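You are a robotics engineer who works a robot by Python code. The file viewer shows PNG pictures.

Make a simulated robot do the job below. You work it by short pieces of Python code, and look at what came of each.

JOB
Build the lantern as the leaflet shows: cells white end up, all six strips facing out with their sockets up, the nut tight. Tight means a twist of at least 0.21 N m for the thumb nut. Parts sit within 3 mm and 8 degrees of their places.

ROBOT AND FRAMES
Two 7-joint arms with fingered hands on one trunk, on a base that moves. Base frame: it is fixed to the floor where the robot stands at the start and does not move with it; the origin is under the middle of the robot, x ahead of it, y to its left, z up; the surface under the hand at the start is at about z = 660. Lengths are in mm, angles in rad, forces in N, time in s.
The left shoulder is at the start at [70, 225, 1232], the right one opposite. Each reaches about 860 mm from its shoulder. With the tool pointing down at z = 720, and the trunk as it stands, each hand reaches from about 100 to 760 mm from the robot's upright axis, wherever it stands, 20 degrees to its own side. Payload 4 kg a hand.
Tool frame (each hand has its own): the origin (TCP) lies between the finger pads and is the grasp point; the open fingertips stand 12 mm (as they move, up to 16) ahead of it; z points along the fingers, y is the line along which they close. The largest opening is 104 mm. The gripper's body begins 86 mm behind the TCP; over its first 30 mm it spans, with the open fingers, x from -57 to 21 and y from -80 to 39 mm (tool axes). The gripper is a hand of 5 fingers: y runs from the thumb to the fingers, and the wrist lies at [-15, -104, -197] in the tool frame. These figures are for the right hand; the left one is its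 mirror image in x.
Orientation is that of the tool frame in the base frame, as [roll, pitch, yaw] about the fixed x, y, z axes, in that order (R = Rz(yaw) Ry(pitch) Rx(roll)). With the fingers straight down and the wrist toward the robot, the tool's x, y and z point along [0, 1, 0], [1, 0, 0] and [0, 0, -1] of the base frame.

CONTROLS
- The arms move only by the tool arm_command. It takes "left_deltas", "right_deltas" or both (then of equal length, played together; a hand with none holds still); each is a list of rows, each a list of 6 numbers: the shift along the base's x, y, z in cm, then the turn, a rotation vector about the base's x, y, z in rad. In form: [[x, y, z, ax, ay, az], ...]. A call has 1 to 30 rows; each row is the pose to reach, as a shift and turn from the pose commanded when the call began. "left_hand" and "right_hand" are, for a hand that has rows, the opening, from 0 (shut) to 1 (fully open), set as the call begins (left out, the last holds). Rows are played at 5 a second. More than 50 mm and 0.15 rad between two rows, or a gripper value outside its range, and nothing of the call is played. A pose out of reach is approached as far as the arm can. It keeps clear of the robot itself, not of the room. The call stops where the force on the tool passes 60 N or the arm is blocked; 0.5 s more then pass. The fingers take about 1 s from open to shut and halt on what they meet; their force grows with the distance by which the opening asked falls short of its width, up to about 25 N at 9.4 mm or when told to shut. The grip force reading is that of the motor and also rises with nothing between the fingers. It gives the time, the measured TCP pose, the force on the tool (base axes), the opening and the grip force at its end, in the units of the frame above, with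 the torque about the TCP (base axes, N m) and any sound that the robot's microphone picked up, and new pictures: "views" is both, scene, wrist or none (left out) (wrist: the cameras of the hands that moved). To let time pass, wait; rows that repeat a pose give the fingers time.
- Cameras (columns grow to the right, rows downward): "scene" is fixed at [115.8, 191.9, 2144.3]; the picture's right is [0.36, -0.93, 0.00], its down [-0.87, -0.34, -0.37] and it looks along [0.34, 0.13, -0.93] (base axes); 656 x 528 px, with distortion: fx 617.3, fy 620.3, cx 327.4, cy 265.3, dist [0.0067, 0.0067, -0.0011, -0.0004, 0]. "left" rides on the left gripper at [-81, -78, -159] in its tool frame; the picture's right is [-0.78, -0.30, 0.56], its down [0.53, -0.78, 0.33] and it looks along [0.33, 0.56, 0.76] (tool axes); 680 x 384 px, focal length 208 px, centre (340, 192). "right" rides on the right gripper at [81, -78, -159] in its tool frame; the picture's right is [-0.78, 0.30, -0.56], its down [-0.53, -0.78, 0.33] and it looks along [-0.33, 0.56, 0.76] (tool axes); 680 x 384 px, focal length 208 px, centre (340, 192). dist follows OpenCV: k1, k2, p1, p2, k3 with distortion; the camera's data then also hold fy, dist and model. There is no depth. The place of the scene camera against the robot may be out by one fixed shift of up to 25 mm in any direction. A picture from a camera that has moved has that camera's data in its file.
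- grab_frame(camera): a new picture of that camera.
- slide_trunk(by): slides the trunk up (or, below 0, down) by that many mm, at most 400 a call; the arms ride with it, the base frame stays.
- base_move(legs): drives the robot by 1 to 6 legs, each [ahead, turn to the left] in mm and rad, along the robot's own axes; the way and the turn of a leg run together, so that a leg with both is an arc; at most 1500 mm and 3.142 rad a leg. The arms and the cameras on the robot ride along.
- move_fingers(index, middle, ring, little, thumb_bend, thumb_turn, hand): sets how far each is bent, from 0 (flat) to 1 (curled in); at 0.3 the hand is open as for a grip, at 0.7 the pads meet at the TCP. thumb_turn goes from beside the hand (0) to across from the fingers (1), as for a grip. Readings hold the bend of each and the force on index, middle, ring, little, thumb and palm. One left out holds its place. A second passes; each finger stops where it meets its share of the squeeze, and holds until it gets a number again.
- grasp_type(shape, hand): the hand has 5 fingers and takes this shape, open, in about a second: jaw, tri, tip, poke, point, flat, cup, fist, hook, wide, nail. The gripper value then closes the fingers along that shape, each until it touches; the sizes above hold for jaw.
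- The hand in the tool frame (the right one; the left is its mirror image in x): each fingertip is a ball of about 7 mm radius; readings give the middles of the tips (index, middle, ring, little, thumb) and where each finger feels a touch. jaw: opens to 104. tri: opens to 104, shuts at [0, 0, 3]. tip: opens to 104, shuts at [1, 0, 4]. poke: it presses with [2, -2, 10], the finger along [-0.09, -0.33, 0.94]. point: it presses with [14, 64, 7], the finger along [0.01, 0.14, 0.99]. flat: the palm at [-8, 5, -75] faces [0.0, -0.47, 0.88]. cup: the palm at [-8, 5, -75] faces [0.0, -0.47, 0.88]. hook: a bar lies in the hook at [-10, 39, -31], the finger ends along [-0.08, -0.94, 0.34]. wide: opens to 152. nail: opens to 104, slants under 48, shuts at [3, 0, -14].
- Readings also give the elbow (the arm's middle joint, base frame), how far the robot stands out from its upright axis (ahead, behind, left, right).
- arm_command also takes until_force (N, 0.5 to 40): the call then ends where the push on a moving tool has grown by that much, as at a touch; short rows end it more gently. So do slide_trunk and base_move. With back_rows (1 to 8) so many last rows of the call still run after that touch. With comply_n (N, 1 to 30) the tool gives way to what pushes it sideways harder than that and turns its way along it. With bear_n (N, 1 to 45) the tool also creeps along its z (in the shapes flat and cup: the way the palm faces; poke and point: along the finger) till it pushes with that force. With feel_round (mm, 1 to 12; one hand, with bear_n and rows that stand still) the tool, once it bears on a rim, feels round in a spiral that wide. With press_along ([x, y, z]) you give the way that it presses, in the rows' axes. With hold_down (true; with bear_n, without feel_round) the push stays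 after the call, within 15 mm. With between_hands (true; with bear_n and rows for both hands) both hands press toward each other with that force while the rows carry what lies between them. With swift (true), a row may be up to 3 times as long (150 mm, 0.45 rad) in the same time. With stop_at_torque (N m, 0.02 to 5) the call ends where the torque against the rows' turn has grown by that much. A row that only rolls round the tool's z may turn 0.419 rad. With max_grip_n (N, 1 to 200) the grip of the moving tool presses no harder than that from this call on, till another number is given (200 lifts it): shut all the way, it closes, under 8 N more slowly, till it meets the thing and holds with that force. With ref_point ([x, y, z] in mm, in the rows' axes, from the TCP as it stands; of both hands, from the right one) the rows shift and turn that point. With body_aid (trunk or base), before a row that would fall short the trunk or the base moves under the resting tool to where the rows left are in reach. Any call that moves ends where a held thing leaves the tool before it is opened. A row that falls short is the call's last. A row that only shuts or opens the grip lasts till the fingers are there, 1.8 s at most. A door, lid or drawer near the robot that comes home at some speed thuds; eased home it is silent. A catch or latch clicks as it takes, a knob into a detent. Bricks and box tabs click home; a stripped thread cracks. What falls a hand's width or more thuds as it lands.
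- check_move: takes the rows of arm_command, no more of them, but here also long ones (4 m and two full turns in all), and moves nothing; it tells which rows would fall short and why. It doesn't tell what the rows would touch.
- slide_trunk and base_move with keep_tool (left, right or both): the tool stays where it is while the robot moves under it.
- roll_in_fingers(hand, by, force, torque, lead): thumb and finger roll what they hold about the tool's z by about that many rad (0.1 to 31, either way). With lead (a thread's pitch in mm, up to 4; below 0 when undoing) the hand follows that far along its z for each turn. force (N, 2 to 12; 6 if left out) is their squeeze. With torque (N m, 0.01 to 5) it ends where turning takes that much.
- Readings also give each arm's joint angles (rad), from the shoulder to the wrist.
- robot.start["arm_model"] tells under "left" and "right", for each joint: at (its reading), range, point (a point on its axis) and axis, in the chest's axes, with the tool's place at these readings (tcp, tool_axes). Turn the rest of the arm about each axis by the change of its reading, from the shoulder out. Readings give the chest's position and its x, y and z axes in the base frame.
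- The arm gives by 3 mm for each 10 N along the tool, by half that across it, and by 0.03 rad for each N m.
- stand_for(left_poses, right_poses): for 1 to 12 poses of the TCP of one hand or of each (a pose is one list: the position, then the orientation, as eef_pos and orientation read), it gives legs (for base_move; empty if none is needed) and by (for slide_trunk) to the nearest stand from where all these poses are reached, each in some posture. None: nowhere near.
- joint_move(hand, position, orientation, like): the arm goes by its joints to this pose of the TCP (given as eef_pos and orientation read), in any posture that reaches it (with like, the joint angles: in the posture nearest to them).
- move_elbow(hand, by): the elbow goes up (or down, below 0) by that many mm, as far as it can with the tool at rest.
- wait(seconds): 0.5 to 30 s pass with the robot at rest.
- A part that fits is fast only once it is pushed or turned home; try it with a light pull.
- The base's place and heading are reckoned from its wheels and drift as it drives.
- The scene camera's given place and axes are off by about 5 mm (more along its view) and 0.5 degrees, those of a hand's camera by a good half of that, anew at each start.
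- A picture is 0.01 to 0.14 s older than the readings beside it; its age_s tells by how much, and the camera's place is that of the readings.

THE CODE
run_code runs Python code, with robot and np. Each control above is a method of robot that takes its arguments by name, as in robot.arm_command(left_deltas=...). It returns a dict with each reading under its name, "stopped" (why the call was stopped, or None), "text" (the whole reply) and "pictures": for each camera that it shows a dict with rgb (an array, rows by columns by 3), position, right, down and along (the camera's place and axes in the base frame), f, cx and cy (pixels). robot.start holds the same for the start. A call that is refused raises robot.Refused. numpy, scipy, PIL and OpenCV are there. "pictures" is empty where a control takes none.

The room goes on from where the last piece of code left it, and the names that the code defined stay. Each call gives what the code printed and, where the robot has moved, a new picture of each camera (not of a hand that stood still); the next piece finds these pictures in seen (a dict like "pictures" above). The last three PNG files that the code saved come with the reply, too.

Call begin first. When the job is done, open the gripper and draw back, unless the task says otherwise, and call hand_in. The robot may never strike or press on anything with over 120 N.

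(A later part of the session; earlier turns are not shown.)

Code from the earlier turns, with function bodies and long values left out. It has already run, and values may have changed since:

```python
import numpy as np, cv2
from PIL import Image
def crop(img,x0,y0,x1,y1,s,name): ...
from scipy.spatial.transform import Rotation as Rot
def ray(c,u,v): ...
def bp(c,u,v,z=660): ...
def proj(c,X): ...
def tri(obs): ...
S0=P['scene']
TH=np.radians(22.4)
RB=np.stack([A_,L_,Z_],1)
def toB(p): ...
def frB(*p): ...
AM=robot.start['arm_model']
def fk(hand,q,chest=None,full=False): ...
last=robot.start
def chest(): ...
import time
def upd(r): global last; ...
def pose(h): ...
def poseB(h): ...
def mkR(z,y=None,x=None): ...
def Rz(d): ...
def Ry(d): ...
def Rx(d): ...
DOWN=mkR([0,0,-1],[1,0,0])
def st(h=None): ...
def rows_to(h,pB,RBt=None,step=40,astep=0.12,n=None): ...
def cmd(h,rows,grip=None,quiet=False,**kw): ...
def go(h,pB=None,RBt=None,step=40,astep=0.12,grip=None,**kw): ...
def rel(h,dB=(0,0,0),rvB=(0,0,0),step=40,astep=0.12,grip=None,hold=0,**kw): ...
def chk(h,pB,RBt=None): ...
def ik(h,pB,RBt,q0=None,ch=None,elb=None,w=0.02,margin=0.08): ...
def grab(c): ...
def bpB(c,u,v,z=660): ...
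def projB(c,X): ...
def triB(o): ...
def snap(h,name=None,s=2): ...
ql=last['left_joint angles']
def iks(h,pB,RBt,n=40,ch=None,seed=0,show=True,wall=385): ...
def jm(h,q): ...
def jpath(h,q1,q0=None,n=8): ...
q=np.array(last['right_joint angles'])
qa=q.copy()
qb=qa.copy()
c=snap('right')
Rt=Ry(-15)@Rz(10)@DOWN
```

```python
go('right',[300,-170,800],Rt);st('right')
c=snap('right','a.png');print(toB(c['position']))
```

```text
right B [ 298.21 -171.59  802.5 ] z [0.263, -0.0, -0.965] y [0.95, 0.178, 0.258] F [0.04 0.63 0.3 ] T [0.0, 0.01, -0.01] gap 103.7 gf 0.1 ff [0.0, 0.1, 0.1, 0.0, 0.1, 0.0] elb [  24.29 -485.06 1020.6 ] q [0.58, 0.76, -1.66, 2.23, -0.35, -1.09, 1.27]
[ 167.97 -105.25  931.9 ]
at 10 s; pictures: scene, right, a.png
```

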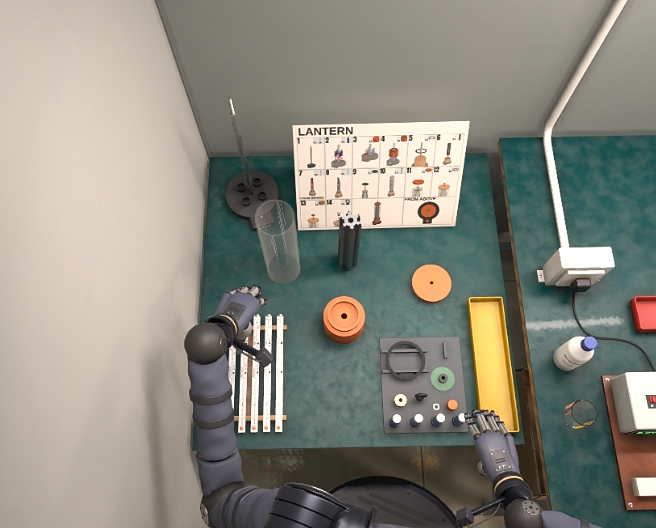

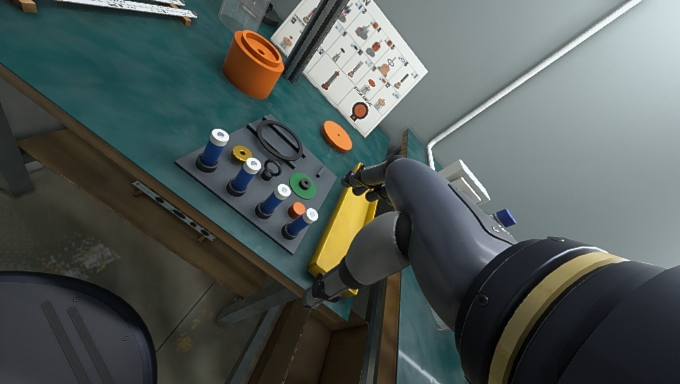

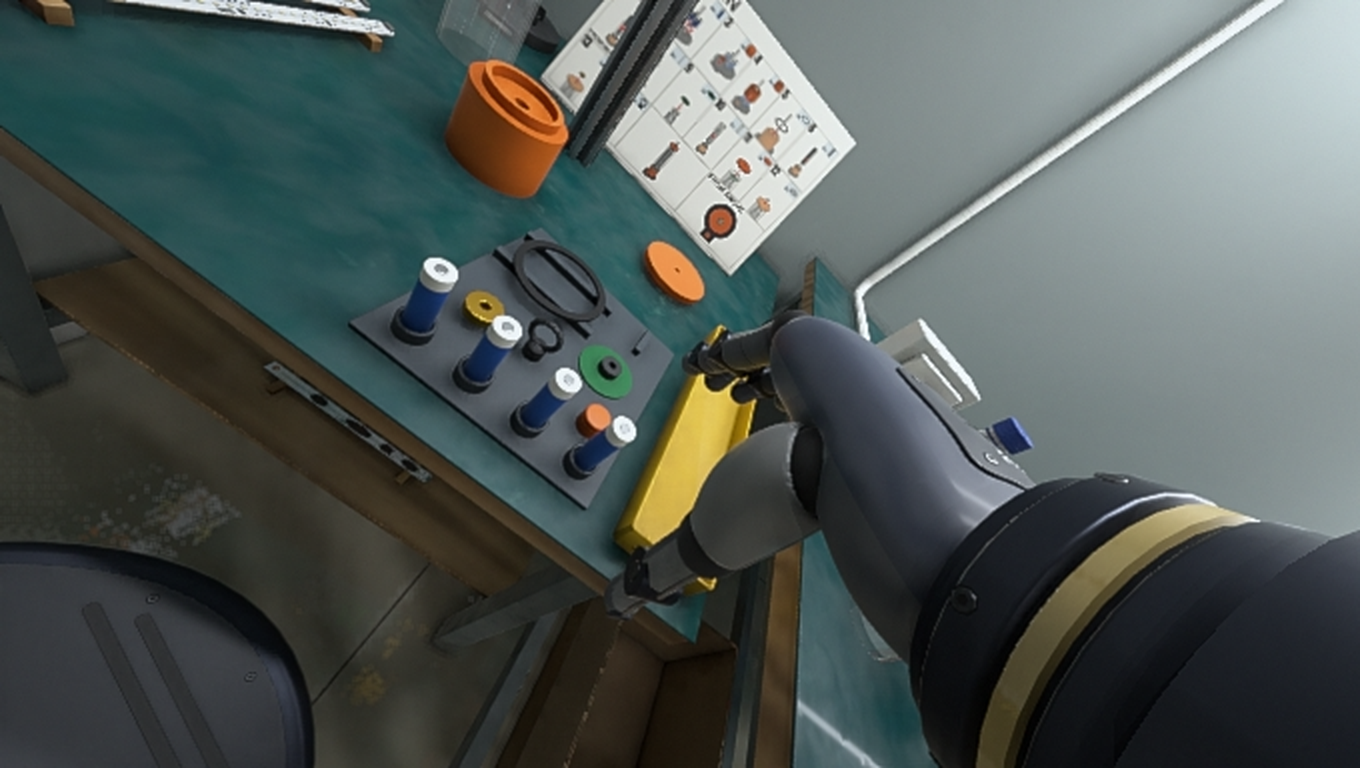

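```python
print('left leg foot',bpB(c,33,188,0),bpB(c,15,197,0),'right leg foot',bpB(c,218,320,0))
for z in [100,150,200,250,300]: print(z,bpB(c,20,143,z),bpB(c,130,215,z),bpB(c,245,297,z),'| level',bpB(c,135,183,z+20),bpB(c,213,239,z+20))
crop(c['rgb'],115,165,235,260,10,'a.png')
crop(c['rgb'],165,100,350,265,7,'b.png')
```

```text
left leg foot [409.7  403.58   0.  ] [370.36 397.92   0.  ] right leg foot [ 375.87 -268.85    0.  ]
100 [452.87 477.15 100.  ] [458.35 163.15 100.  ] [ 448.28 -283.22  100.  ] | level [535.95 234.82 120.  ] [536.64 -64.25 120.  ]
150 [435.74 442.15 150.  ] [440.9  147.02 150.  ] [ 431.44 -272.52  150.  ] | level [513.28 213.88 170.  ] [513.94 -66.77 170.  ]
200 [418.62 407.14 200.  ] [423.45 130.89 200.  ] [ 414.59 -261.82  200.  ] | level [490.62 192.94 220.  ] [491.23 -69.3  220.  ]
250 [401.5  372.14 250.  ] [405.99 114.76 250.  ] [ 397.74 -251.13  250.  ] | level [467.96 171.99 270.  ] [468.53 -71.82 270.  ]
300 [384.37 337.14 300.  ] [388.54  98.63 300.  ] [ 380.89 -240.43  300.  ] | level [445.3  151.05 320.  ] [445.82 -74.35 320.  ]
at 10 s; pictures: a.png, b.png
```

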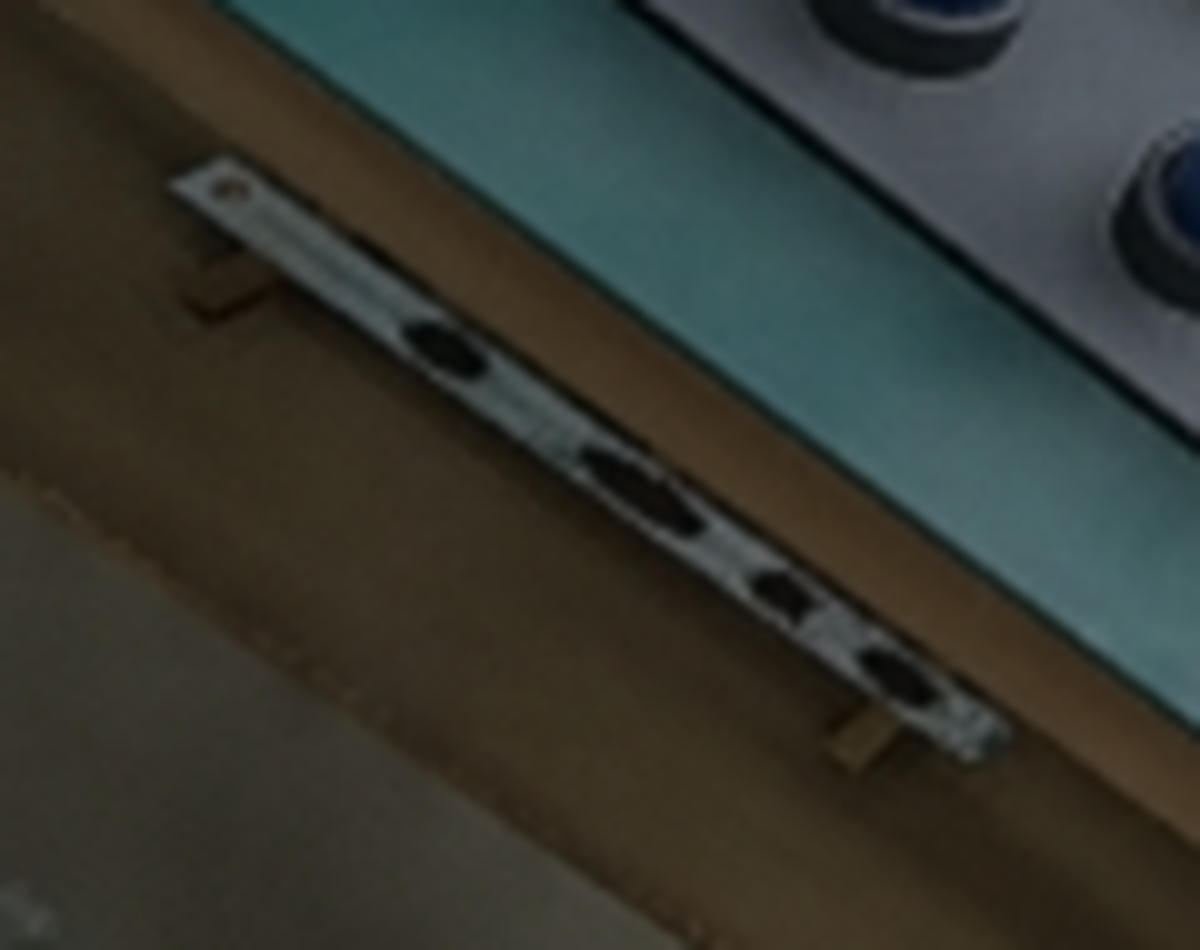

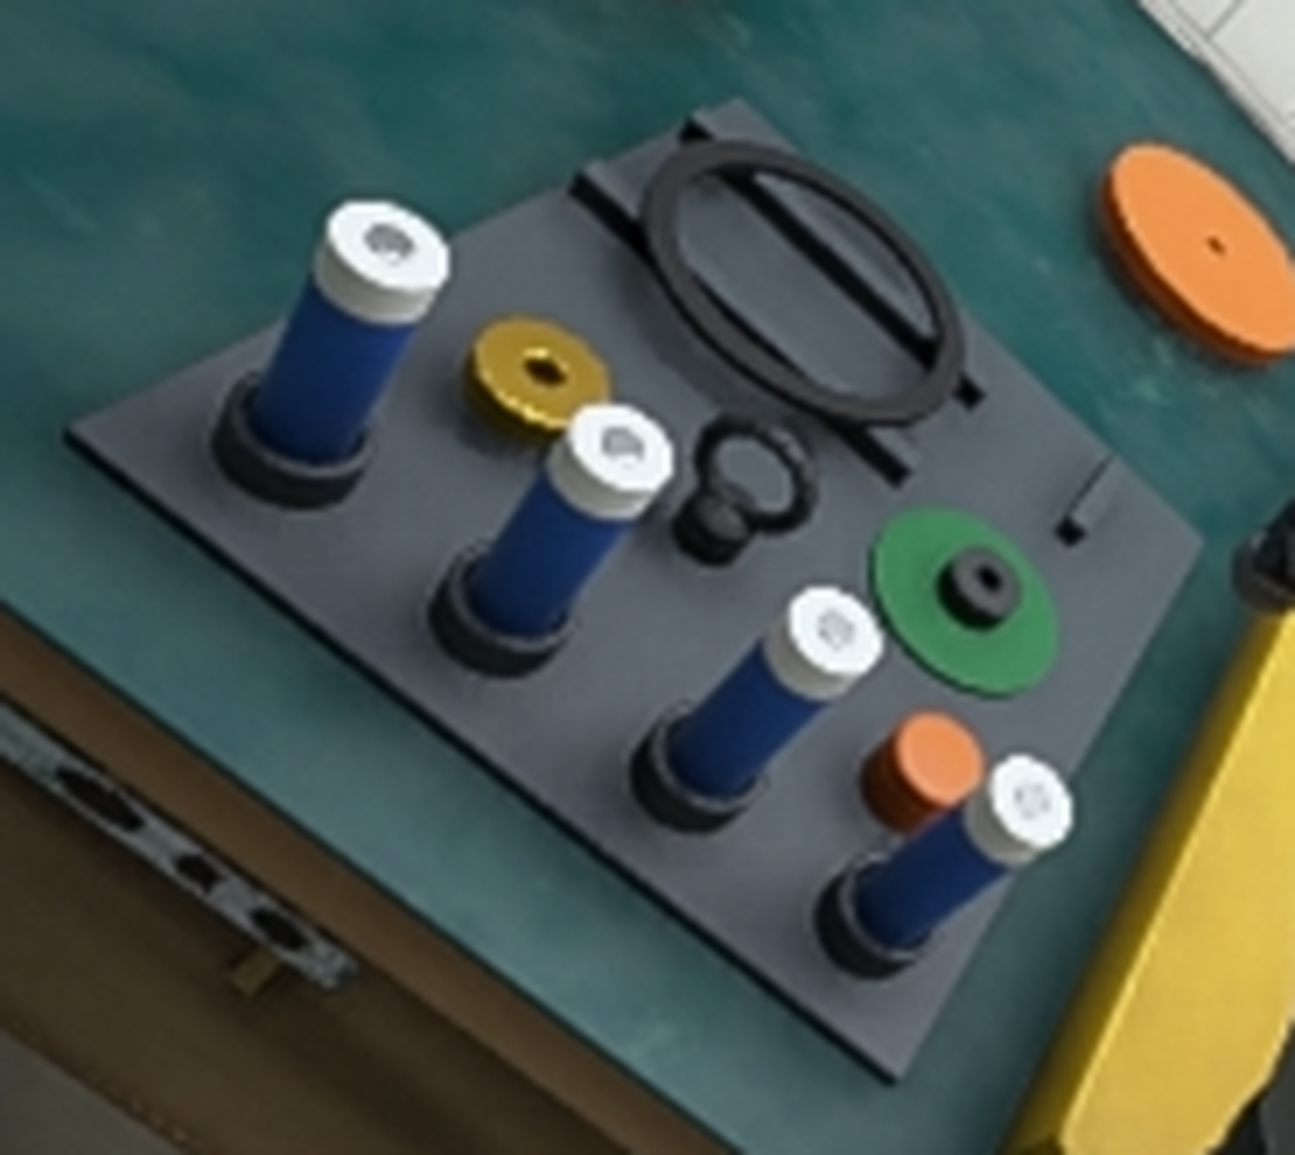

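```python
go('right',[380,-200,900],Rz(10)@DOWN);st('right')
chk('left',[480,220,980],Rz(-20)@DOWN)
print(ik('left',[480,220,980],Rz(-20)@DOWN))
go('left',[480,220,980],Rz(-20)@DOWN);st('left')
```

```text
right B [ 378.86 -200.29  897.8 ] z [-0.006, -0.006, -1.0] y [0.984, 0.176, -0.007] F [1.2 0.8 0.4] T [-0.02, -0.0, 0.01] gap 103.7 gf 0.1 ff [0.0, 0.0, 0.1, 0.0, 0.0, 0.1] elb [ 123.08 -500.46 1096.2 ] q [1.04, 0.68, -1.48, 2.19, 0.56, -1.23, 1.0]
every row is in reach
(array([-0.12,  0.49,  0.63,  2.43,  0.76, -1.82,  0.05]), np.float64(1.195376869824785), array([195.4 , 341.43, 944.56]), array([ 388.49,  270.65, 1177.29]))
left B [478.8  221.67 980.  ] z [0.001, 0.001, -1.0] y [0.94, -0.341, 0.001] F [ 0.21  0.24 -1.1 ] T [-0.01, 0.0, -0.04] gap 103.4 gf 0.0 ff [0.0, 0.0, 0.0, 0.0, 0.0, 0.1] elb [184.9  360.44 958.5 ] q [-0.19, 0.54, 0.63, 2.45, 0.79, -1.76, 0.1]
at 13 s; pictures: scene, right, left
```

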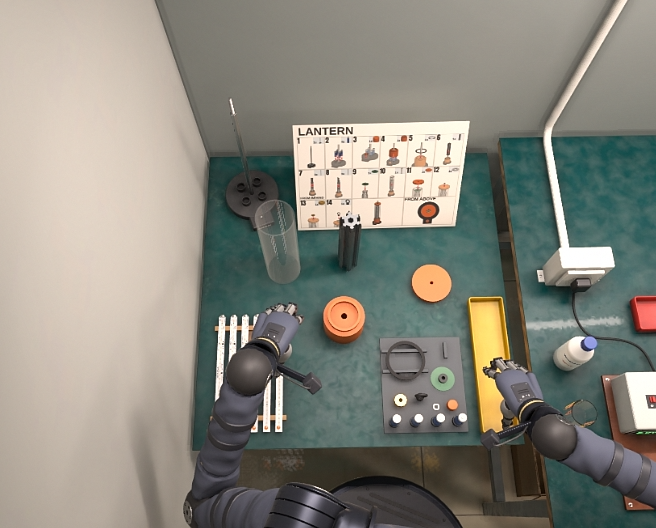

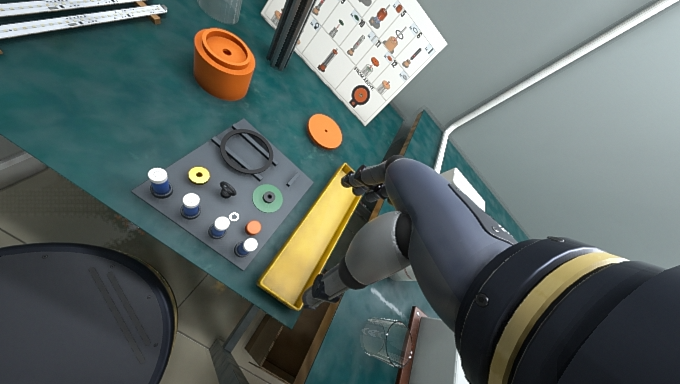

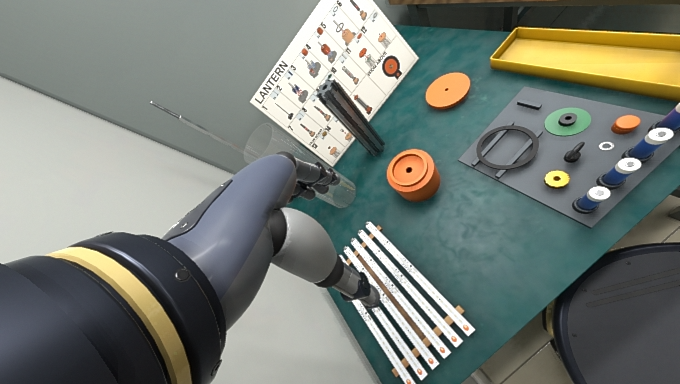

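```python
r=upd(robot.base_move(legs=[[90,0]]));print(r['stopped'],r['robot x, y, heading'],r['chest position'],r['clock']);st()
cl=snap('left');cr=snap('right')
for p in [[760,150,1010],[800,100,1010]]:
    chk('left',p,Rz(-10)@DOWN);print(ik('left',p,Rz(-10)@DOWN))
```

```text
None [89.0, 3.4, 0.005] [84.8, -0.5, 1230.9] 14.1
left B [555.35 188.28 982.5 ] z [0.005, -0.003, -1.0] y [0.941, -0.338, 0.006] F [-0.84 -0.2   0.1 ] T [-0.04, -0.02, -0.03] gap 103.4 gf 0.0 ff [0.0, 0.0, 0.1, 0.1, 0.0, 0.1] elb [267.97 329.98 955.5 ] q [-0.19, 0.54, 0.63, 2.45, 0.79, -1.76, 0.1]
right B [ 459.44 -232.85  899.  ] z [-0.001, -0.006, -1.0] y [0.984, 0.176, -0.002] F [ 0.18 -0.08  0.5 ] T [0.01, -0.04, -0.02] gap 103.7 gf 0.1 ff [0.0, 0.0, 0.1, 0.0, 0.0, 0.0] elb [ 205.49 -534.32 1096.4 ] q [1.04, 0.68, -1.49, 2.19, 0.56, -1.23, 1.0]
every row is in reach
(array([ 0.52,  0.56,  0.15,  1.78,  0.45, -1.71,  0.14]), np.float64(0.0007938871581738245), array([ 439.41,  255.92, 1000.81]), array([ 659.7 ,  182.96, 1207.23]))
every row is in reach
(array([ 0.67,  0.53, -0.02,  1.61,  0.4 , -1.64,  0.2 ]), np.float64(0.009265424790849698), array([ 470.27,  228.76, 1021.09]), array([ 699.7 ,  132.97, 1207.22]))
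at 14 s; pictures: scene, right, left
```

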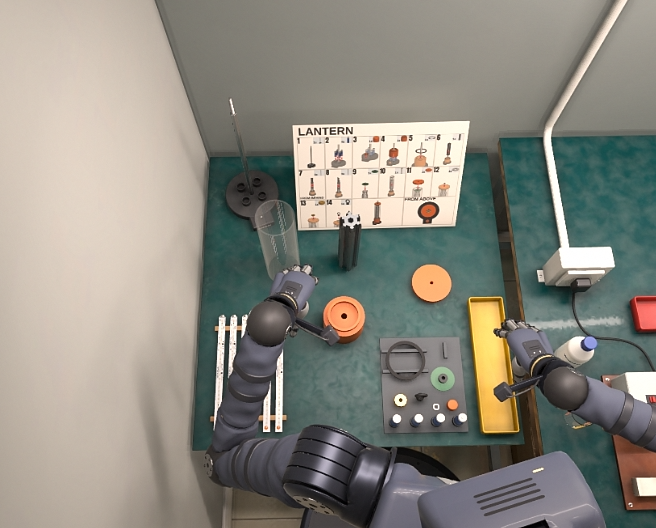

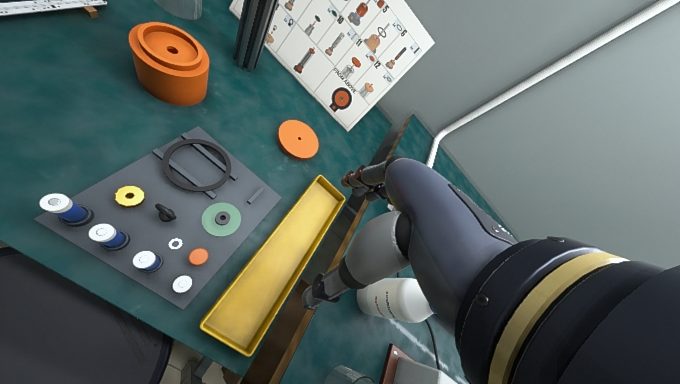

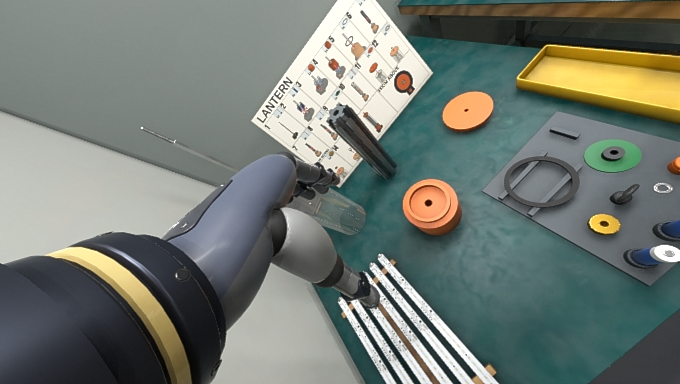

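```python
for z in [900,920,940,960,980]: print(z,projB(S0,[760,235,z]),projB(S0,[767,67,z]))
S1=seen['scene']
print('core top',triB([(S1,350,220),(cl,339,113)]))
print('rod top',triB([(S1,231,99),(cl,141,128)]))
print('bottle top',[bpB(S0,589,343,z) for z in (850,900,950)],'bottom',[bpB(S0,566,358,z) for z in (700,750,800)])
print('bench2 edge',[(bpB(S0,524,330,z),bpB(cl,600,2,z)) for z in (700,750,800)])
go('left',[640,150,1040],Rz(-10)@DOWN);go('left',[800,120,1030]);st('left')
c=snap('left','a.png')
```

```text
900 [275.76 227.69] [351.36 223.3 ]
920 [275.05 223.82] [351.69 219.38]
940 [274.31 219.83] [352.03 215.34]
960 [273.56 215.73] [352.38 211.19]
980 [272.78 211.52] [352.73 206.92]
core top (array([774.73,  73.44, 902.79]), [array([-1.6, -0.3]), array([ 1.5, -1.4])])
rod top (array([ 954.89,  318.4 , 1095.53]), [array([-3. ,  1.2]), array([ 1.3, -3.4])])
bottle top [array([ 497.1 , -434.97,  850.  ]), array([ 484.86, -413.02,  900.  ]), array([ 472.61, -391.06,  950.  ])] bottom [array([ 498.9, -440. ,  700. ]), array([ 487.87, -420.15,  750.  ]), array([ 476.83, -400.31,  800.  ])]
bench2 edge [(array([ 569.17, -349.97,  700.  ]), array([ 632.26, -385.52,  700.  ])), (array([ 555.7 , -333.24,  750.  ]), array([ 612.06, -326.02,  750.  ])), (array([ 542.24, -316.51,  800.  ]), array([ 591.87, -266.52,  800.  ]))]
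left B [ 799.91  117.98 1029.9 ] z [-0.007, 0.004, -1.0] y [0.985, -0.172, -0.008] F [-0.75 -0.23  0.3 ] T [-0.04, -0.04, 0.0] gap 103.4 gf 0.1 ff [0.1, 0.0, 0.1, 0.2, 0.0, 0.0] elb [ 478.07  294.44 1065.9 ] q [0.72, 0.78, -0.23, 1.63, 0.65, -1.57, 0.38]
at 17 s; pictures: scene, left, a.png
```

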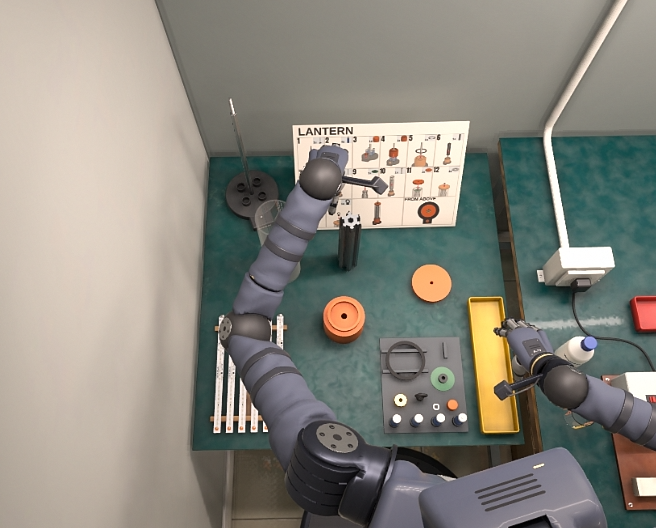

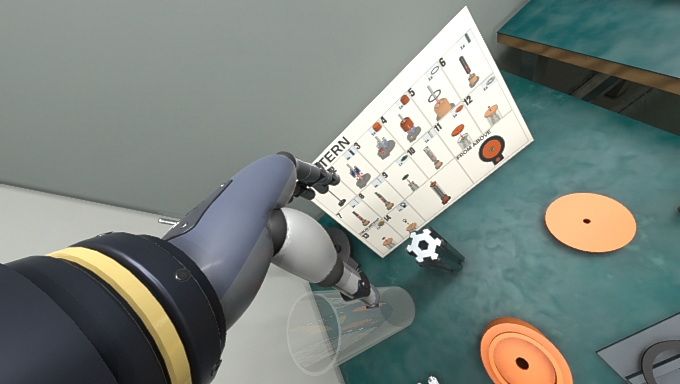

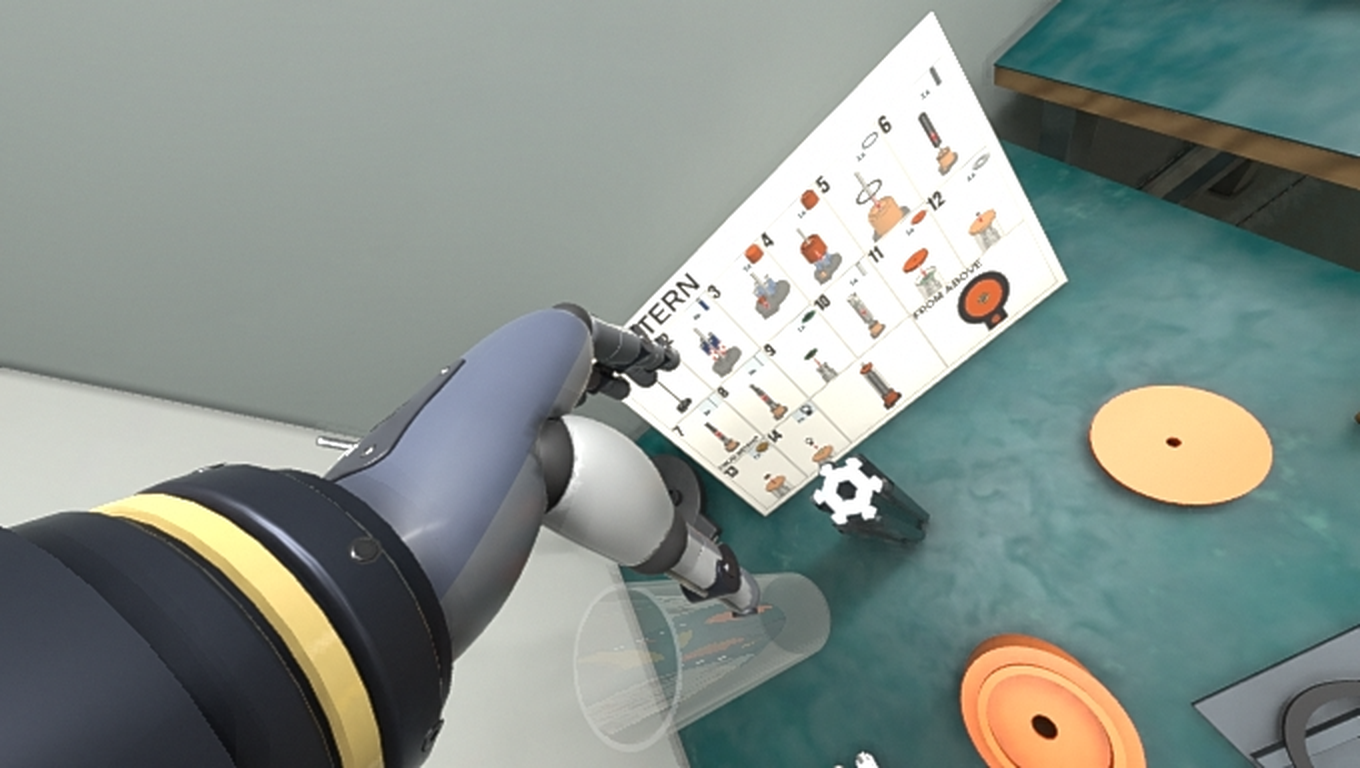

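```python
cL=c
lf=[triB([(S0,293,126),(cl,251.5,121)]),triB([(S0,470,121),(cL,466.5,6)]),triB([(S0,455,226),(cL,534,140),(cr,349,131)]),triB([(S0,298,230),(cL,383,258)])]
for x in lf:print(x)
def hand_spheres(h,openf=1.0,tips=None):
    S=[]
    def seg(a,b,r,n=3):
        for s in np.linspace(0,1,n):S.append(np.r_[np.array(a)+(np.array(b)-np.array(a))*s,r])
    yy=7+52*openf
    for x0,x1,z1 in [(12,6,3),(-8,-11,4),(-28,-28,0),(-46,-43,-19)]:
        pip=[x0,32+32*openf,-38-6*openf+min(0,z1)*0.6];seg([x0,25,-78],pip,10);seg(pip,[x1,yy,z1],8,4)
    seg([8,-35,-105],[3,-30-22*openf,-55],18);seg([3,-30-22*openf,-55],[0,-yy,2],9,4)
    for x0 in (5,-17,-38): seg([x0,20,-85],[x0*0.7-5,-40,-120],19)
    seg([-15,-52,-130],[-15,-104,-197],42)
    seg([20,-85,-172],[81,-78,-159],13,4);S.append(np.array([84,-84,-167,22]))
    S=np.array(S)
    if h=='left':S[:,0]*=-1
    return S
def body(h,q,ch=None,openf=1.0):
    t,R,P_,_=fk(h,q,ch or chest(),True);S=hand_spheres(h,openf)
    W=np.c_[toB(S[:,:3]@R.T+t),S[:,3]]
    PB=toB(P_);ex=[]
    for s in np.linspace(0,1,7):ex.append(np.r_[PB[1]+(PB[3]-PB[1])*s,55]);ex.append(np.r_[PB[3]+(PB[5]-PB[3])*s,50-6*s])
    return np.vstack([W,ex])
def sd_cyl(P_,a,l,r,z0,z1):
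    dr=np.hypot(P_[:,0]-a,P_[:,1]-l)-r;dz=np.maximum(z0-P_[:,2],P_[:,2]-z1)
    return np.minimum(np.maximum(dr,dz),0)+np.hypot(np.maximum(dr,0),np.maximum(dz,0))
def sd_box(P_,lo,hi):
    d=np.maximum(np.array(lo)-P_,P_-np.array(hi));return np.minimum(d.max(1),0)+np.linalg.norm(np.maximum(d,0),axis=1)
LF0=np.array([865,-10,662.]);LFv=np.array([135,0,255.]);LFh=np.linalg.norm(LFv);LFv/=LFh;LFn=np.array([-LFv[2],0,LFv[0]])
def sd_leaf(P_):
    D=P_-LF0;return sd_box(np.c_[D@LFv,D[:,1],D@LFn],[0,-215,-150],[LFh,215,0])
OB={'table':lambda P_:sd_box(P_,[309,-330,620],[1090,450,660]),'wall':lambda P_:448-P_[:,1],'back':lambda P_:1100-P_[:,0],'leaf':sd_leaf,
'bench2':lambda P_:sd_box(P_,[100,-1500,0],[1100,-328,750]),'bottle':lambda P_:sd_cyl(P_,485,-418,38,750,905),'jbox':lambda P_:sd_box(P_,[650,-600,750],[780,-370,830]),'psu':lambda P_:sd_box(P_,[150,-800,750],[430,-480,900]),
'tray':lambda P_:sd_box(P_,[335,-315,660],[670,-215,685]),
'tube':lambda P_:sd_cyl(P_,760,235,42,660,955),'core':lambda P_:sd_cyl(P_,770,70,25,660,912),'housing':lambda P_:sd_cyl(P_,606,88,52,660,735),
'rod':lambda P_:sd_cyl(P_,958,320,6,660,1096),'base':lambda P_:sd_cyl(P_,958,320,76,660,690),'cells':lambda P_:sd_box(P_,[350,-190,660],[380,-10,732]),'strips':lambda P_:sd_box(P_,[345,225,660],[632,405,678]),'cap':lambda P_:sd_cyl(P_,706,-140,48,660,675)}
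def clear(h,q,ch=None,openf=1.0,skip=(),n=3):
    W=body(h,q,ch,openf);o=[]
    for k,f in OB.items():
        if k in skip:continue
        d=f(W[:,:3])-W[:,3];i=d.argmin();o.append((round(float(d[i])),k,int(i)))
    return sorted(o)[:n]
def chest_at(dz):
    p,R=chest();return p+[0,0,dz],R
def pathchk(h,pB,RBt=None,n=8,openf=1.0,skip=(),q0=None,p0=None,R0=None,ch=None):
    if p0 is None:p0,R0=poseB(h)
    RBt=R0 if RBt is None else RBt;q=np.array(last[h+'_joint angles'] if q0 is None else q0);rv=Rot.from_matrix(RBt@R0.T).as_rotvec();worst={};emax=0
    for s in np.linspace(0,1,n+1)[1:]:
        q,e,el,w=ik(h,p0+(np.array(pB)-p0)*s,Rot.from_rotvec(rv*s).as_matrix()@R0,q,ch);emax=max(emax,e)
        for d,k,i in clear(h,q,ch,openf,skip):
            if k not in worst or d<worst[k][0]:worst[k]=(d,i,round(float(s),2))
    print('ikerr',round(emax,1),'q',q,'elb',el.round(),sorted([(v[0],k,v[1],v[2]) for k,v in worst.items()])[:4]);return q
print(len(hand_spheres('left')),clear('left',last['left_joint angles']),clear('right',last['right_joint angles']))
im=cL['rgb'].copy();p,R=cL['pose'];S=hand_spheres('left')
im=cv2.resize(im,None,fx=2,fy=2)
for s in S:
    X=R@s[:3]+p;z=(X-cL['position'])@cL['along']
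    if z>40:
        u,v=proj(cL,X);cv2.circle(im,(int(2*u),int(2*v)),int(2*208*s[3]/z),(255,0,0),1)
Image.fromarray(im).save('a.png')
```

```text
(array([1001.55,  200.83,  930.39]), [array([-2.7,  0.5]), array([ 1.2, -2.2])])
(array([1023.29, -217.93,  915.28]), [array([-1.4, -2.2]), array([ 4.1, -0. ])])
(array([ 868.09, -211.9 ,  666.4 ]), [array([-2.6, -1.6]), array([ 3.1, -0.3]), array([0.4, 1.2])])
(array([854.93, 197.58, 692.41]), [array([-1.2, -2.1]), array([2.5, 1.2])])
52 [(90, 'tube', 34), (99, 'wall', 64), (114, 'core', 34)] [(113, 'bottle', 27), (142, 'psu', 64), (158, 'bench2', 20)]
at 17 s; pictures: a.png
```

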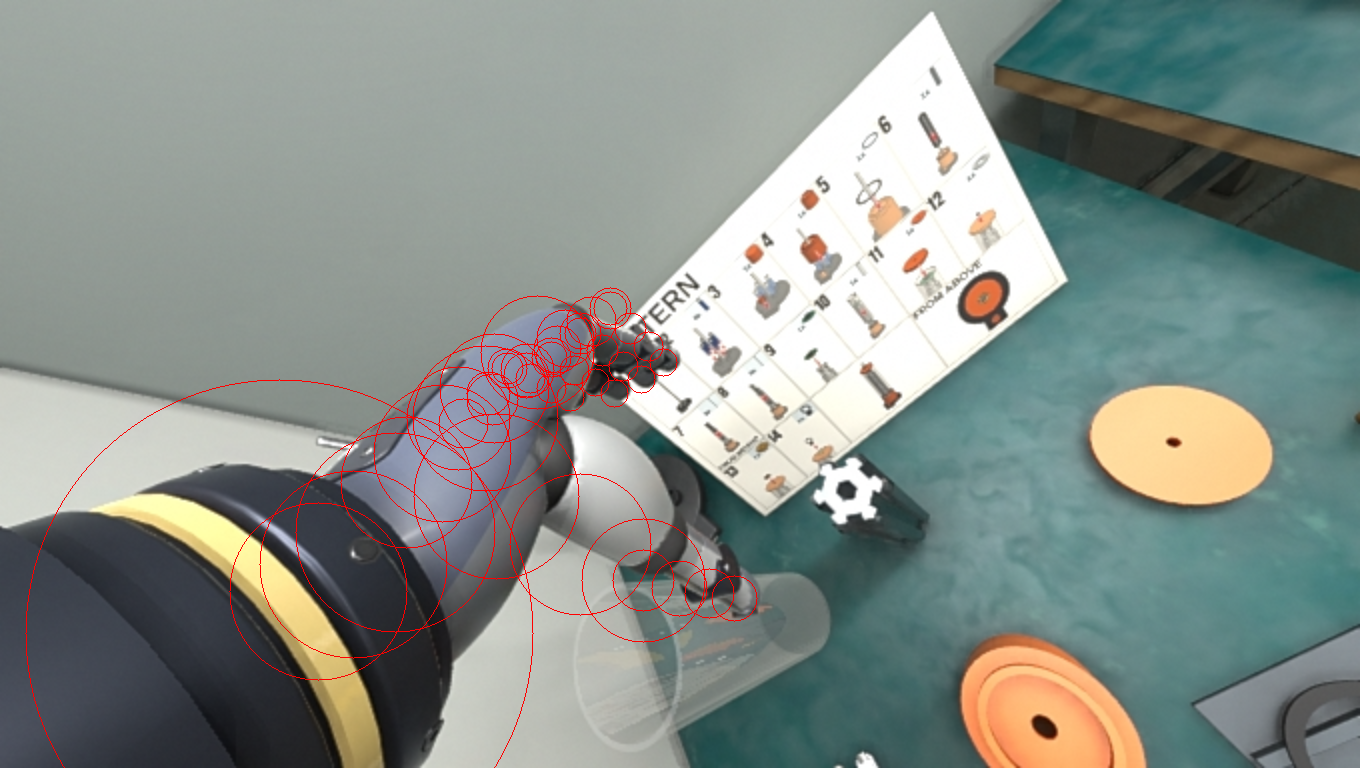

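```python
from scipy.optimize import minimize
def cam_tool(h,c):
    p,R=c['pose'];return R.T@(c['position']-p),R.T@np.stack([c['right'],c['down'],c['along']],1)
CT={'left':cam_tool('left',cL),'right':cam_tool('right',cr)};print(CT)
def cam_at(h,t,R):
    p,M=CT[h];M=R@M;return {'position':t+R@p,'right':M[:,0],'down':M[:,1],'along':M[:,2],'f':207.7,'cx':340.,'cy':192.}
LF0=np.array([865,-8,666.]);LFv=np.array([140,0,258.]);LFh=np.linalg.norm(LFv);LFv/=LFh;LFn=np.array([-LFv[2],0,LFv[0]])
def leafpt(col,row): # col 0..5,row 0..2 centre
    return LF0+np.array([0,165-66*col,0])+LFv*(215-85*row)
def freepen(h,uv):
    u=uv[:,0] if h=='left' else 680-uv[:,0];v=uv[:,1]
    pen=np.maximum(0,u-660)+np.maximum(0,15-v)+np.maximum(0,v-370)+np.maximum(0,20-u)
    pen+=np.maximum(0,np.minimum(390-u,v-135));return pen
def viewopt(h,T,q0,dz0=0,clr=25,openf=0.0,tries=6,nrm=None,seed=0,dzr=(-300,100),e1=None,e2=None):
    rg=np.array(AM[h]['range']);rng=np.random.default_rng(seed);best=[]
    e1=np.array([0,1.,0]) if e1 is None else e1;e2=LFv if e2 is None else e2
    def f(x,ret=False):
        q=x[:7];ch=chest_at(x[7]*500);t,R=fk(h,q,ch);c=cam_at(h,t,R)
        dep=(frB(T)-c['position'])@c['along']
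        if dep.min()<20:return 1e3+(20-dep.min())
        uv=np.atleast_2d(projB(c,T));a=np.atleast_2d(projB(c,T+e1))-uv;b=np.atleast_2d(projB(c,T+e2))-uv
        sv=np.array([np.linalg.svd(np.stack([a[i],b[i]]))[1][1] for i in range(len(T))])
        cl_=clear(h,q,ch,openf,n=3);pen=sum(max(0,clr-d) for d,_,_ in cl_)
        W=body(h,q,ch,openf);pen=sum(max(0,clr-(g(W[:,:3])-W[:,3]).min()) for g in OB.values())
        if ret:return sv,cl_,toB(t),RB.T@R,uv
        return -np.log(sv).mean()+0.02*freepen(h,uv).sum()+0.05*pen+0.01*np.sum((q-q0)**2)
    bnds=[(a+0.15,b-0.15) for a,b in rg]+[(dzr[0]/500,dzr[1]/500)]
    for i in range(tries):
        x0=np.r_[q0+rng.normal(0,0.2*(i>0),7),dz0/500];x0=np.clip(x0,[b[0] for b in bnds],[b[1] for b in bnds])
        s=minimize(f,x0,method='SLSQP',bounds=bnds,options={'maxiter':40,'eps':1e-3});best.append((s.fun,s.x))
    best.sort(key=lambda t:t[0]);x=best[0][1];o=f(x,True)
    print('score',round(best[0][0],2),'q',x[:7],'dz',round(x[7]*500),'res',o[0],o[1],o[2],'z',o[3][:,2],'y',o[3][:,1]);return x[:7],x[7]*500,o[2],o[3]
t0=time.time()
q0=np.array(last['left_joint angles'])
V1=viewopt('left',np.array([leafpt(c_,r_) for c_,r_ in [(1,0),(2,0),(3,0),(2,1)]]),q0,-100,tries=3);print(time.time()-t0)
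```

```text
{'left': (array([ -81.42,  -77.65, -159.26]), array([[-0.78,  0.53,  0.33],
       [-0.29, -0.78,  0.56],
       [ 0.56,  0.33,  0.76]])), 'right': (array([  80.76,  -78.82, -159.56]), array([[-0.78, -0.54, -0.33],
       [ 0.3 , -0.78,  0.56],
       [-0.56,  0.33,  0.76]]))}
score 0.03 q [ 0.47  0.61 -0.51  1.61  0.76 -1.01  0.77] dz -111 res [1.08 1.04 0.98 0.83] [(40, 'core', 44), (59, 'cap', 13), (67, 'table', 20)] [710.95 -80.79 748.69] z [-0.18 -0.45 -0.88] y [ 0.97 -0.24 -0.07]
10.557604312896729
at 17 s; pictures: none, as the robot has not moved
```

```python
def viewsearch(h,T,N=30000,clr=22,openf=0.0,dist=(110,220),seed=0,e1=np.array([0,1.,0]),e2=None,nrm=None,dzs=(0,-120,-240),top=4,ch0=None,wall=380):
    e2=LFv if e2 is None else e2;nrm=LFn if nrm is None else nrm
    rng=np.random.default_rng(seed);S=hand_spheres(h,openf);p,M=CT[h];C=T.mean(0);out=[]
    Rs=Rot.random(N,random_state=seed).as_matrix()
    for R in Rs:
        if (R@[0,0.6,0.8])[0]<-0.1 or (R@[0,0.6,0.8])[2]>0.4:continue
        d=nrm+rng.normal(0,0.35,3);d/=np.linalg.norm(d);cp=C+d*rng.uniform(*dist);t=cp-R@p;Mc=R@M
        D=(T-cp)@Mc
        if D[:,2].min()<20:continue
        pr=lambda X:(lambda D:np.c_[340+207.7*D[:,0]/D[:,2],192+207.7*D[:,1]/D[:,2]])((X-cp)@Mc)
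        uv=pr(T)
        if freepen(h,uv).sum()>0:continue
        W=S[:,:3]@R.T+t
        if min((g(W)-S[:,3]).min() for g in OB.values())<clr:continue
        ls=np.vstack([cp+(x-cp)*np.linspace(0,.9,12)[:,None] for x in T])
        if 'core' in OB and OB['core'](ls).min()<0:continue
        a=pr(T+e1)-uv;b=pr(T+e2)-uv
        sv=np.array([np.linalg.svd(np.stack([a[i],b[i]]))[1][1] for i in range(len(T))]);out.append((np.exp(np.log(sv).mean()),t,R))
    out.sort(key=lambda t:-t[0]);res=[];print(len(out))
    for sc,t,R in out[:60]:
        for dz in dzs:
            ch=chest_at(dz);q,e,el,w=ik(h,t,R,ch=ch,margin=0.15)
            if e<1 and clear(h,q,ch,openf)[0][0]>=clr:
                print(round(sc,2),t.round(),'z',R[:,2],'y',R[:,1],'dz',dz,'q',q,'elb',el.round(),clear(h,q,ch,openf));res.append((t,R,dz,q));break
        if len(res)>=top:break
    return res
t0=time.time()
V1=viewsearch('left',np.array([leafpt(c_,r_) for c_,r_ in [(1,0),(2,0),(3,0),(2,1)]]),N=100000);print(time.time()-t0)
```

```text
93
1.48 [860. -47. 755.] z [ 0.66 -0.13 -0.74] y [-0.4   0.77 -0.5 ] dz -120 q [ 0.96  0.   -0.2   0.72 -0.31 -1.58  2.85] elb [490.  39. 938.] [(35, 'leaf', 6), (48, 'core', 35), (71, 'table', 20)]
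1.46 [1021.  -54.  966.] z [ 0.86  0.38 -0.33] y [ 0.19 -0.86 -0.48] dz -120 q [ 1.42  0.2  -0.78  0.36  0.56 -0.71 -1.51] elb [ 552.   75. 1076.] [(23, 'leaf', 4), (56, 'back', 20), (89, 'core', 51)]
1.43 [842. -35. 745.] z [ 0.87 -0.1  -0.49] y [-0.36  0.57 -0.74] dz -240 q [ 0.79 -0.16  0.1   1.3  -0.63 -1.66  2.85] elb [440.   7. 778.] [(23, 'cells', 64), (26, 'core', 51), (46, 'leaf', 6)]
1.41 [871. -16. 765.] z [ 0.69  0.07 -0.72] y [-0.56  0.68 -0.47] dz -240 q [ 1.16 -0.09  0.12  0.7  -0.7  -1.79  2.84] elb [507.   5. 880.] [(29, 'leaf', 34), (38, 'core', 35), (80, 'table', 20)]
10.293718338012695
at 17 s; pictures: none, as the robot has not moved
```

```python
go('left',[700,130,1060]);st('left')
for i in range(2):
    r=upd(robot.base_move(legs=[[0,float(TH/2-0.002)]],keep_tool='left'));print(r['stopped'],r['robot x, y, heading'],toB(r['chest position']));st()
    print(clear('left',last['left_joint angles']))
    if toB(last['left_elbow'])[1]>350:break
```

```text
left B [ 701.    128.35 1061.8 ] z [-0.002, 0.002, -1.0] y [0.985, -0.17, -0.003] F [-0.14  0.71  0.3 ] T [-0.02, -0.04, 0.02] gap 103.4 gf 0.0 ff [0.0, 0.1, 0.0, 0.1, 0.0, 0.1] elb [ 441.9   337.36 1060.2 ] q [0.52, 0.89, -0.06, 2.04, 0.76, -1.77, 0.55]
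None [91.5, -2.6, 0.198] [  81.83  -34.49 1231.7 ]
left B [ 701.15  129.48 1061.4 ] z [-0.006, 0.004, -1.0] y [0.985, -0.172, -0.007] F [0.41 0.48 0.1 ] T [-0.01, -0.02, 0.02] gap 103.4 gf 0.1 ff [0.0, 0.0, 0.0, 0.1, 0.1, 0.0] elb [ 430.81  327.76 1056.9 ] q [0.8, 0.66, -0.36, 1.88, 0.67, -1.76, 0.49]
right B [ 493.04 -155.52  898.7 ] z [-0.005, -0.006, -1.0] y [0.93, 0.367, -0.007] F [ 0.4  0.7 -0.4] T [-0.01, -0.01, -0.03] gap 103.7 gf 0.1 ff [0.0, 0.0, 0.0, 0.0, 0.1, 0.0] elb [ 300.03 -503.09 1095.4 ] q [1.03, 0.68, -1.48, 2.19, 0.56, -1.23, 1.0]
[(67, 'wall', 64), (108, 'tube', 20), (139, 'core', 6)]
None [88.4, 2.8, 0.394] [  81.82  -34.26 1231.7 ]
left B [ 700.86  129.06 1061.2 ] z [-0.011, -0.001, -1.0] y [0.985, -0.171, -0.011] F [ 0.16  0.91 -0.4 ] T [0.04, 0.01, 0.0] gap 103.4 gf 0.1 ff [0.0, 0.0, 0.1, 0.1, 0.0, 0.1] elb [ 410.61  316.29 1069.1 ] q [0.95, 0.41, -0.54, 1.7, 0.61, -1.71, 0.43]
right B [508.91 -74.23 898.  ] z [-0.002, -0.009, -1.0] y [0.839, 0.544, -0.007] F [ 0.18 -0.08 -0.6 ] T [-0.0, -0.01, -0.03] gap 103.7 gf 0.1 ff [0.0, 0.1, 0.0, 0.0, 0.1, 0.0] elb [ 384.23 -445.21 1092.4 ] q [1.03, 0.68, -1.48, 2.18, 0.56, -1.23, 0.99]
[(78, 'wall', 64), (107, 'tube', 20), (139, 'core', 6)]
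at 23 s; pictures: scene, right, left
```

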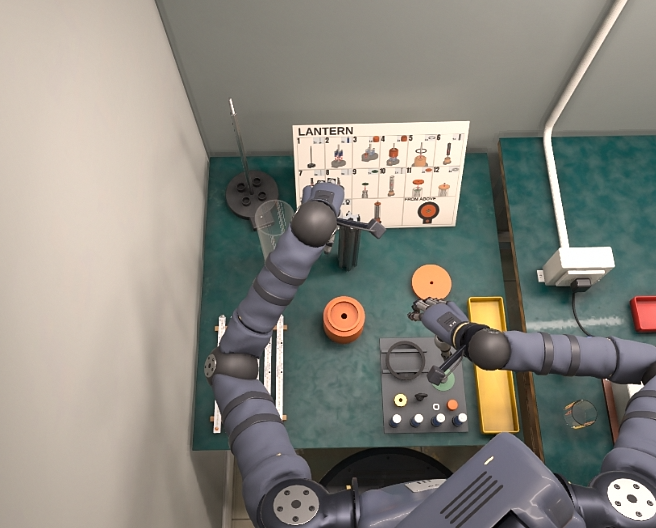

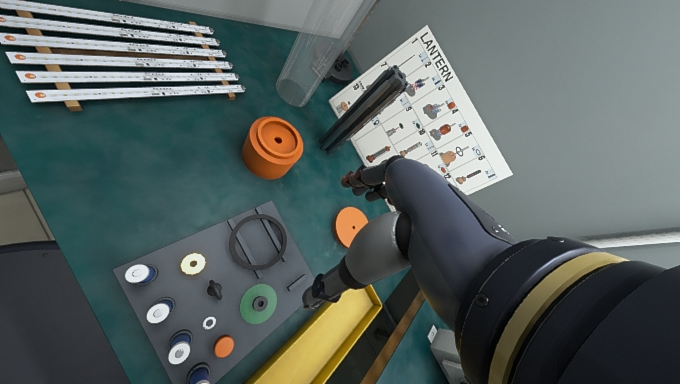

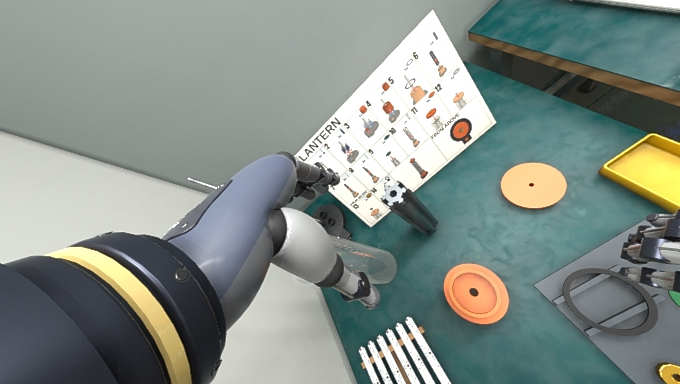

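```python
t0=time.time()
V1=viewsearch('right',np.array([leafpt(c_,r_) for c_,r_ in [(1,0),(2,0),(3,0),(2,1)]]),N=200000,dist=(110,200));print(time.time()-t0)
V2=viewsearch('right',np.array([leafpt(c_,r_) for c_,r_ in [(2,1),(3,1),(4,1),(4,0),(2.5,2)]]),N=200000,dist=(110,200));print(time.time()-t0)
```

```text
75
1.44 [947. -98. 907.] z [ 0.74 -0.18 -0.65] y [ 0.65 -0.06  0.76] dz -120 q [ 1.33 -0.04 -1.65  0.55 -0.22 -0.79  1.77] elb [ 471. -227. 1032.] [(22, 'core', 51), (30, 'leaf', 6), (137, 'back', 6)]
1.44 [845.  -7. 738.] z [ 0.63  0.5  -0.6 ] y [ 0.23 -0.85 -0.47] dz -120 q [ 1.04 -0.18 -1.03  0.55  0.17 -0.98  2.64] elb [ 435. -184.  957.] [(32, 'core', 44), (36, 'leaf', 6), (48, 'table', 20)]
1.41 [963. -59. 947.] z [ 0.85 -0.49 -0.19] y [0.53 0.76 0.38] dz -240 q [ 1.53 -0.07 -1.61  0.57 -0.21 -0.59  0.65] elb [ 480. -217.  976.] [(29, 'core', 51), (33, 'leaf', 6), (123, 'back', 13)]
1.4 [942.  66. 970.] z [ 0.99  0.09 -0.07] y [-0.09  1.   -0.03] dz -240 q [ 1.62 -0.18 -1.79  0.32 -0.    0.25  0.24] elb [ 473. -182. 1005.] [(58, 'core', 51), (64, 'leaf', 6), (123, 'tube', 35)]
10.77258586883545
41
1.4 [ 845. -118.  718.] z [ 0.61  0.14 -0.78] y [ 0.31 -0.95  0.08] dz -120 q [ 1.01 -0.07 -1.22  0.6  -0.06 -1.16  2.47] elb [ 434. -217.  944.] [(28, 'leaf', 6), (33, 'table', 20), (51, 'cap', 27)]
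1.34 [912.  -6. 913.] z [ 0.99  0.09 -0.07] y [-0.09  1.   -0.03] dz -120 q [ 1.18  0.12 -1.26  0.73 -0.22  0.16 -0.23] elb [ 460. -280.  992.] [(40, 'core', 35), (64, 'leaf', 6), (79, 'bottle', 64)]
1.33 [ 846. -106.  733.] z [ 0.61 -0.06 -0.79] y [ 0.09 -0.99  0.15] dz -240 q [ 1.27 -0.17 -1.34  0.57  0.17 -1.54  2.46] elb [ 461. -184.  902.] [(23, 'core', 65), (36, 'leaf', 6), (50, 'table', 20)]
1.31 [ 862. -127.  748.] z [ 0.6   0.06 -0.8 ] y [ 0.25 -0.96  0.11] dz -120 q [ 1.16 -0.16 -1.46  0.38  0.22 -1.15  2.48] elb [ 448. -186.  985.] [(27, 'leaf', 6), (62, 'core', 65), (64, 'table', 20)]
19.208208322525024
at 23 s; pictures: none, as the robot has not moved
```

```python
def trunk(by,keep=None):
    r=upd(robot.slide_trunk(by=float(by),**({'keep_tool':keep} if keep else {})))
    print('trunk',r['stopped'],r['chest position'][2]);return r
go('right',[600,-170,950],DOWN,grip=0.1);
trunk(-120,'both');st();print(clear('left',last['left_joint angles']),clear('right',last['right_joint angles']))
Rv=Ry(-45)@DOWN
pathchk('right',[920,-130,900],Rv,openf=0.1)
```

```text
trunk None 1114.0
left B [ 701.25  128.68 1061.1 ] z [-0.011, -0.001, -1.0] y [0.985, -0.171, -0.011] F [ 0.43  0.26 -0.3 ] T [-0.02, -0.0, 0.0] gap 103.4 gf 0.2 ff [0.1, 0.0, 0.0, 0.0, 0.0, 0.0] elb [ 451.84  298.76 1024.6 ] q [1.23, 0.36, -0.5, 1.6, 0.7, -1.91, 0.42]
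right B [ 600.29 -169.54  952.2 ] z [-0.001, -0.001, -1.0] y [1.0, -0.002, -0.001] F [ 0.22 -0.52 -0.4 ] T [-0.0, 0.02, -0.02] gap 10.3 gf 0.0 ff [0.1, 0.1, 0.0, 0.0, 0.1, 0.0] elb [ 403.76 -462.67 1060.8 ] q [1.33, 0.74, -1.16, 2.1, 0.91, -1.66, 1.2]
[(95, 'wall', 64), (108, 'tube', 20), (140, 'core', 6)] [(105, 'psu', 64), (110, 'bottle', 64), (203, 'jbox', 20)]
ikerr 0.0 q [ 1.19  0.26 -1.3   0.97 -0.27 -0.68  1.52] elb [ 455. -324.  997.] [(48, 'bottle', 64, 0.88), (48, 'leaf', 13, 1.0), (83, 'core', 51, 1.0), (85, 'psu', 64, 0.62)]
at 27 s; pictures: scene, right
```

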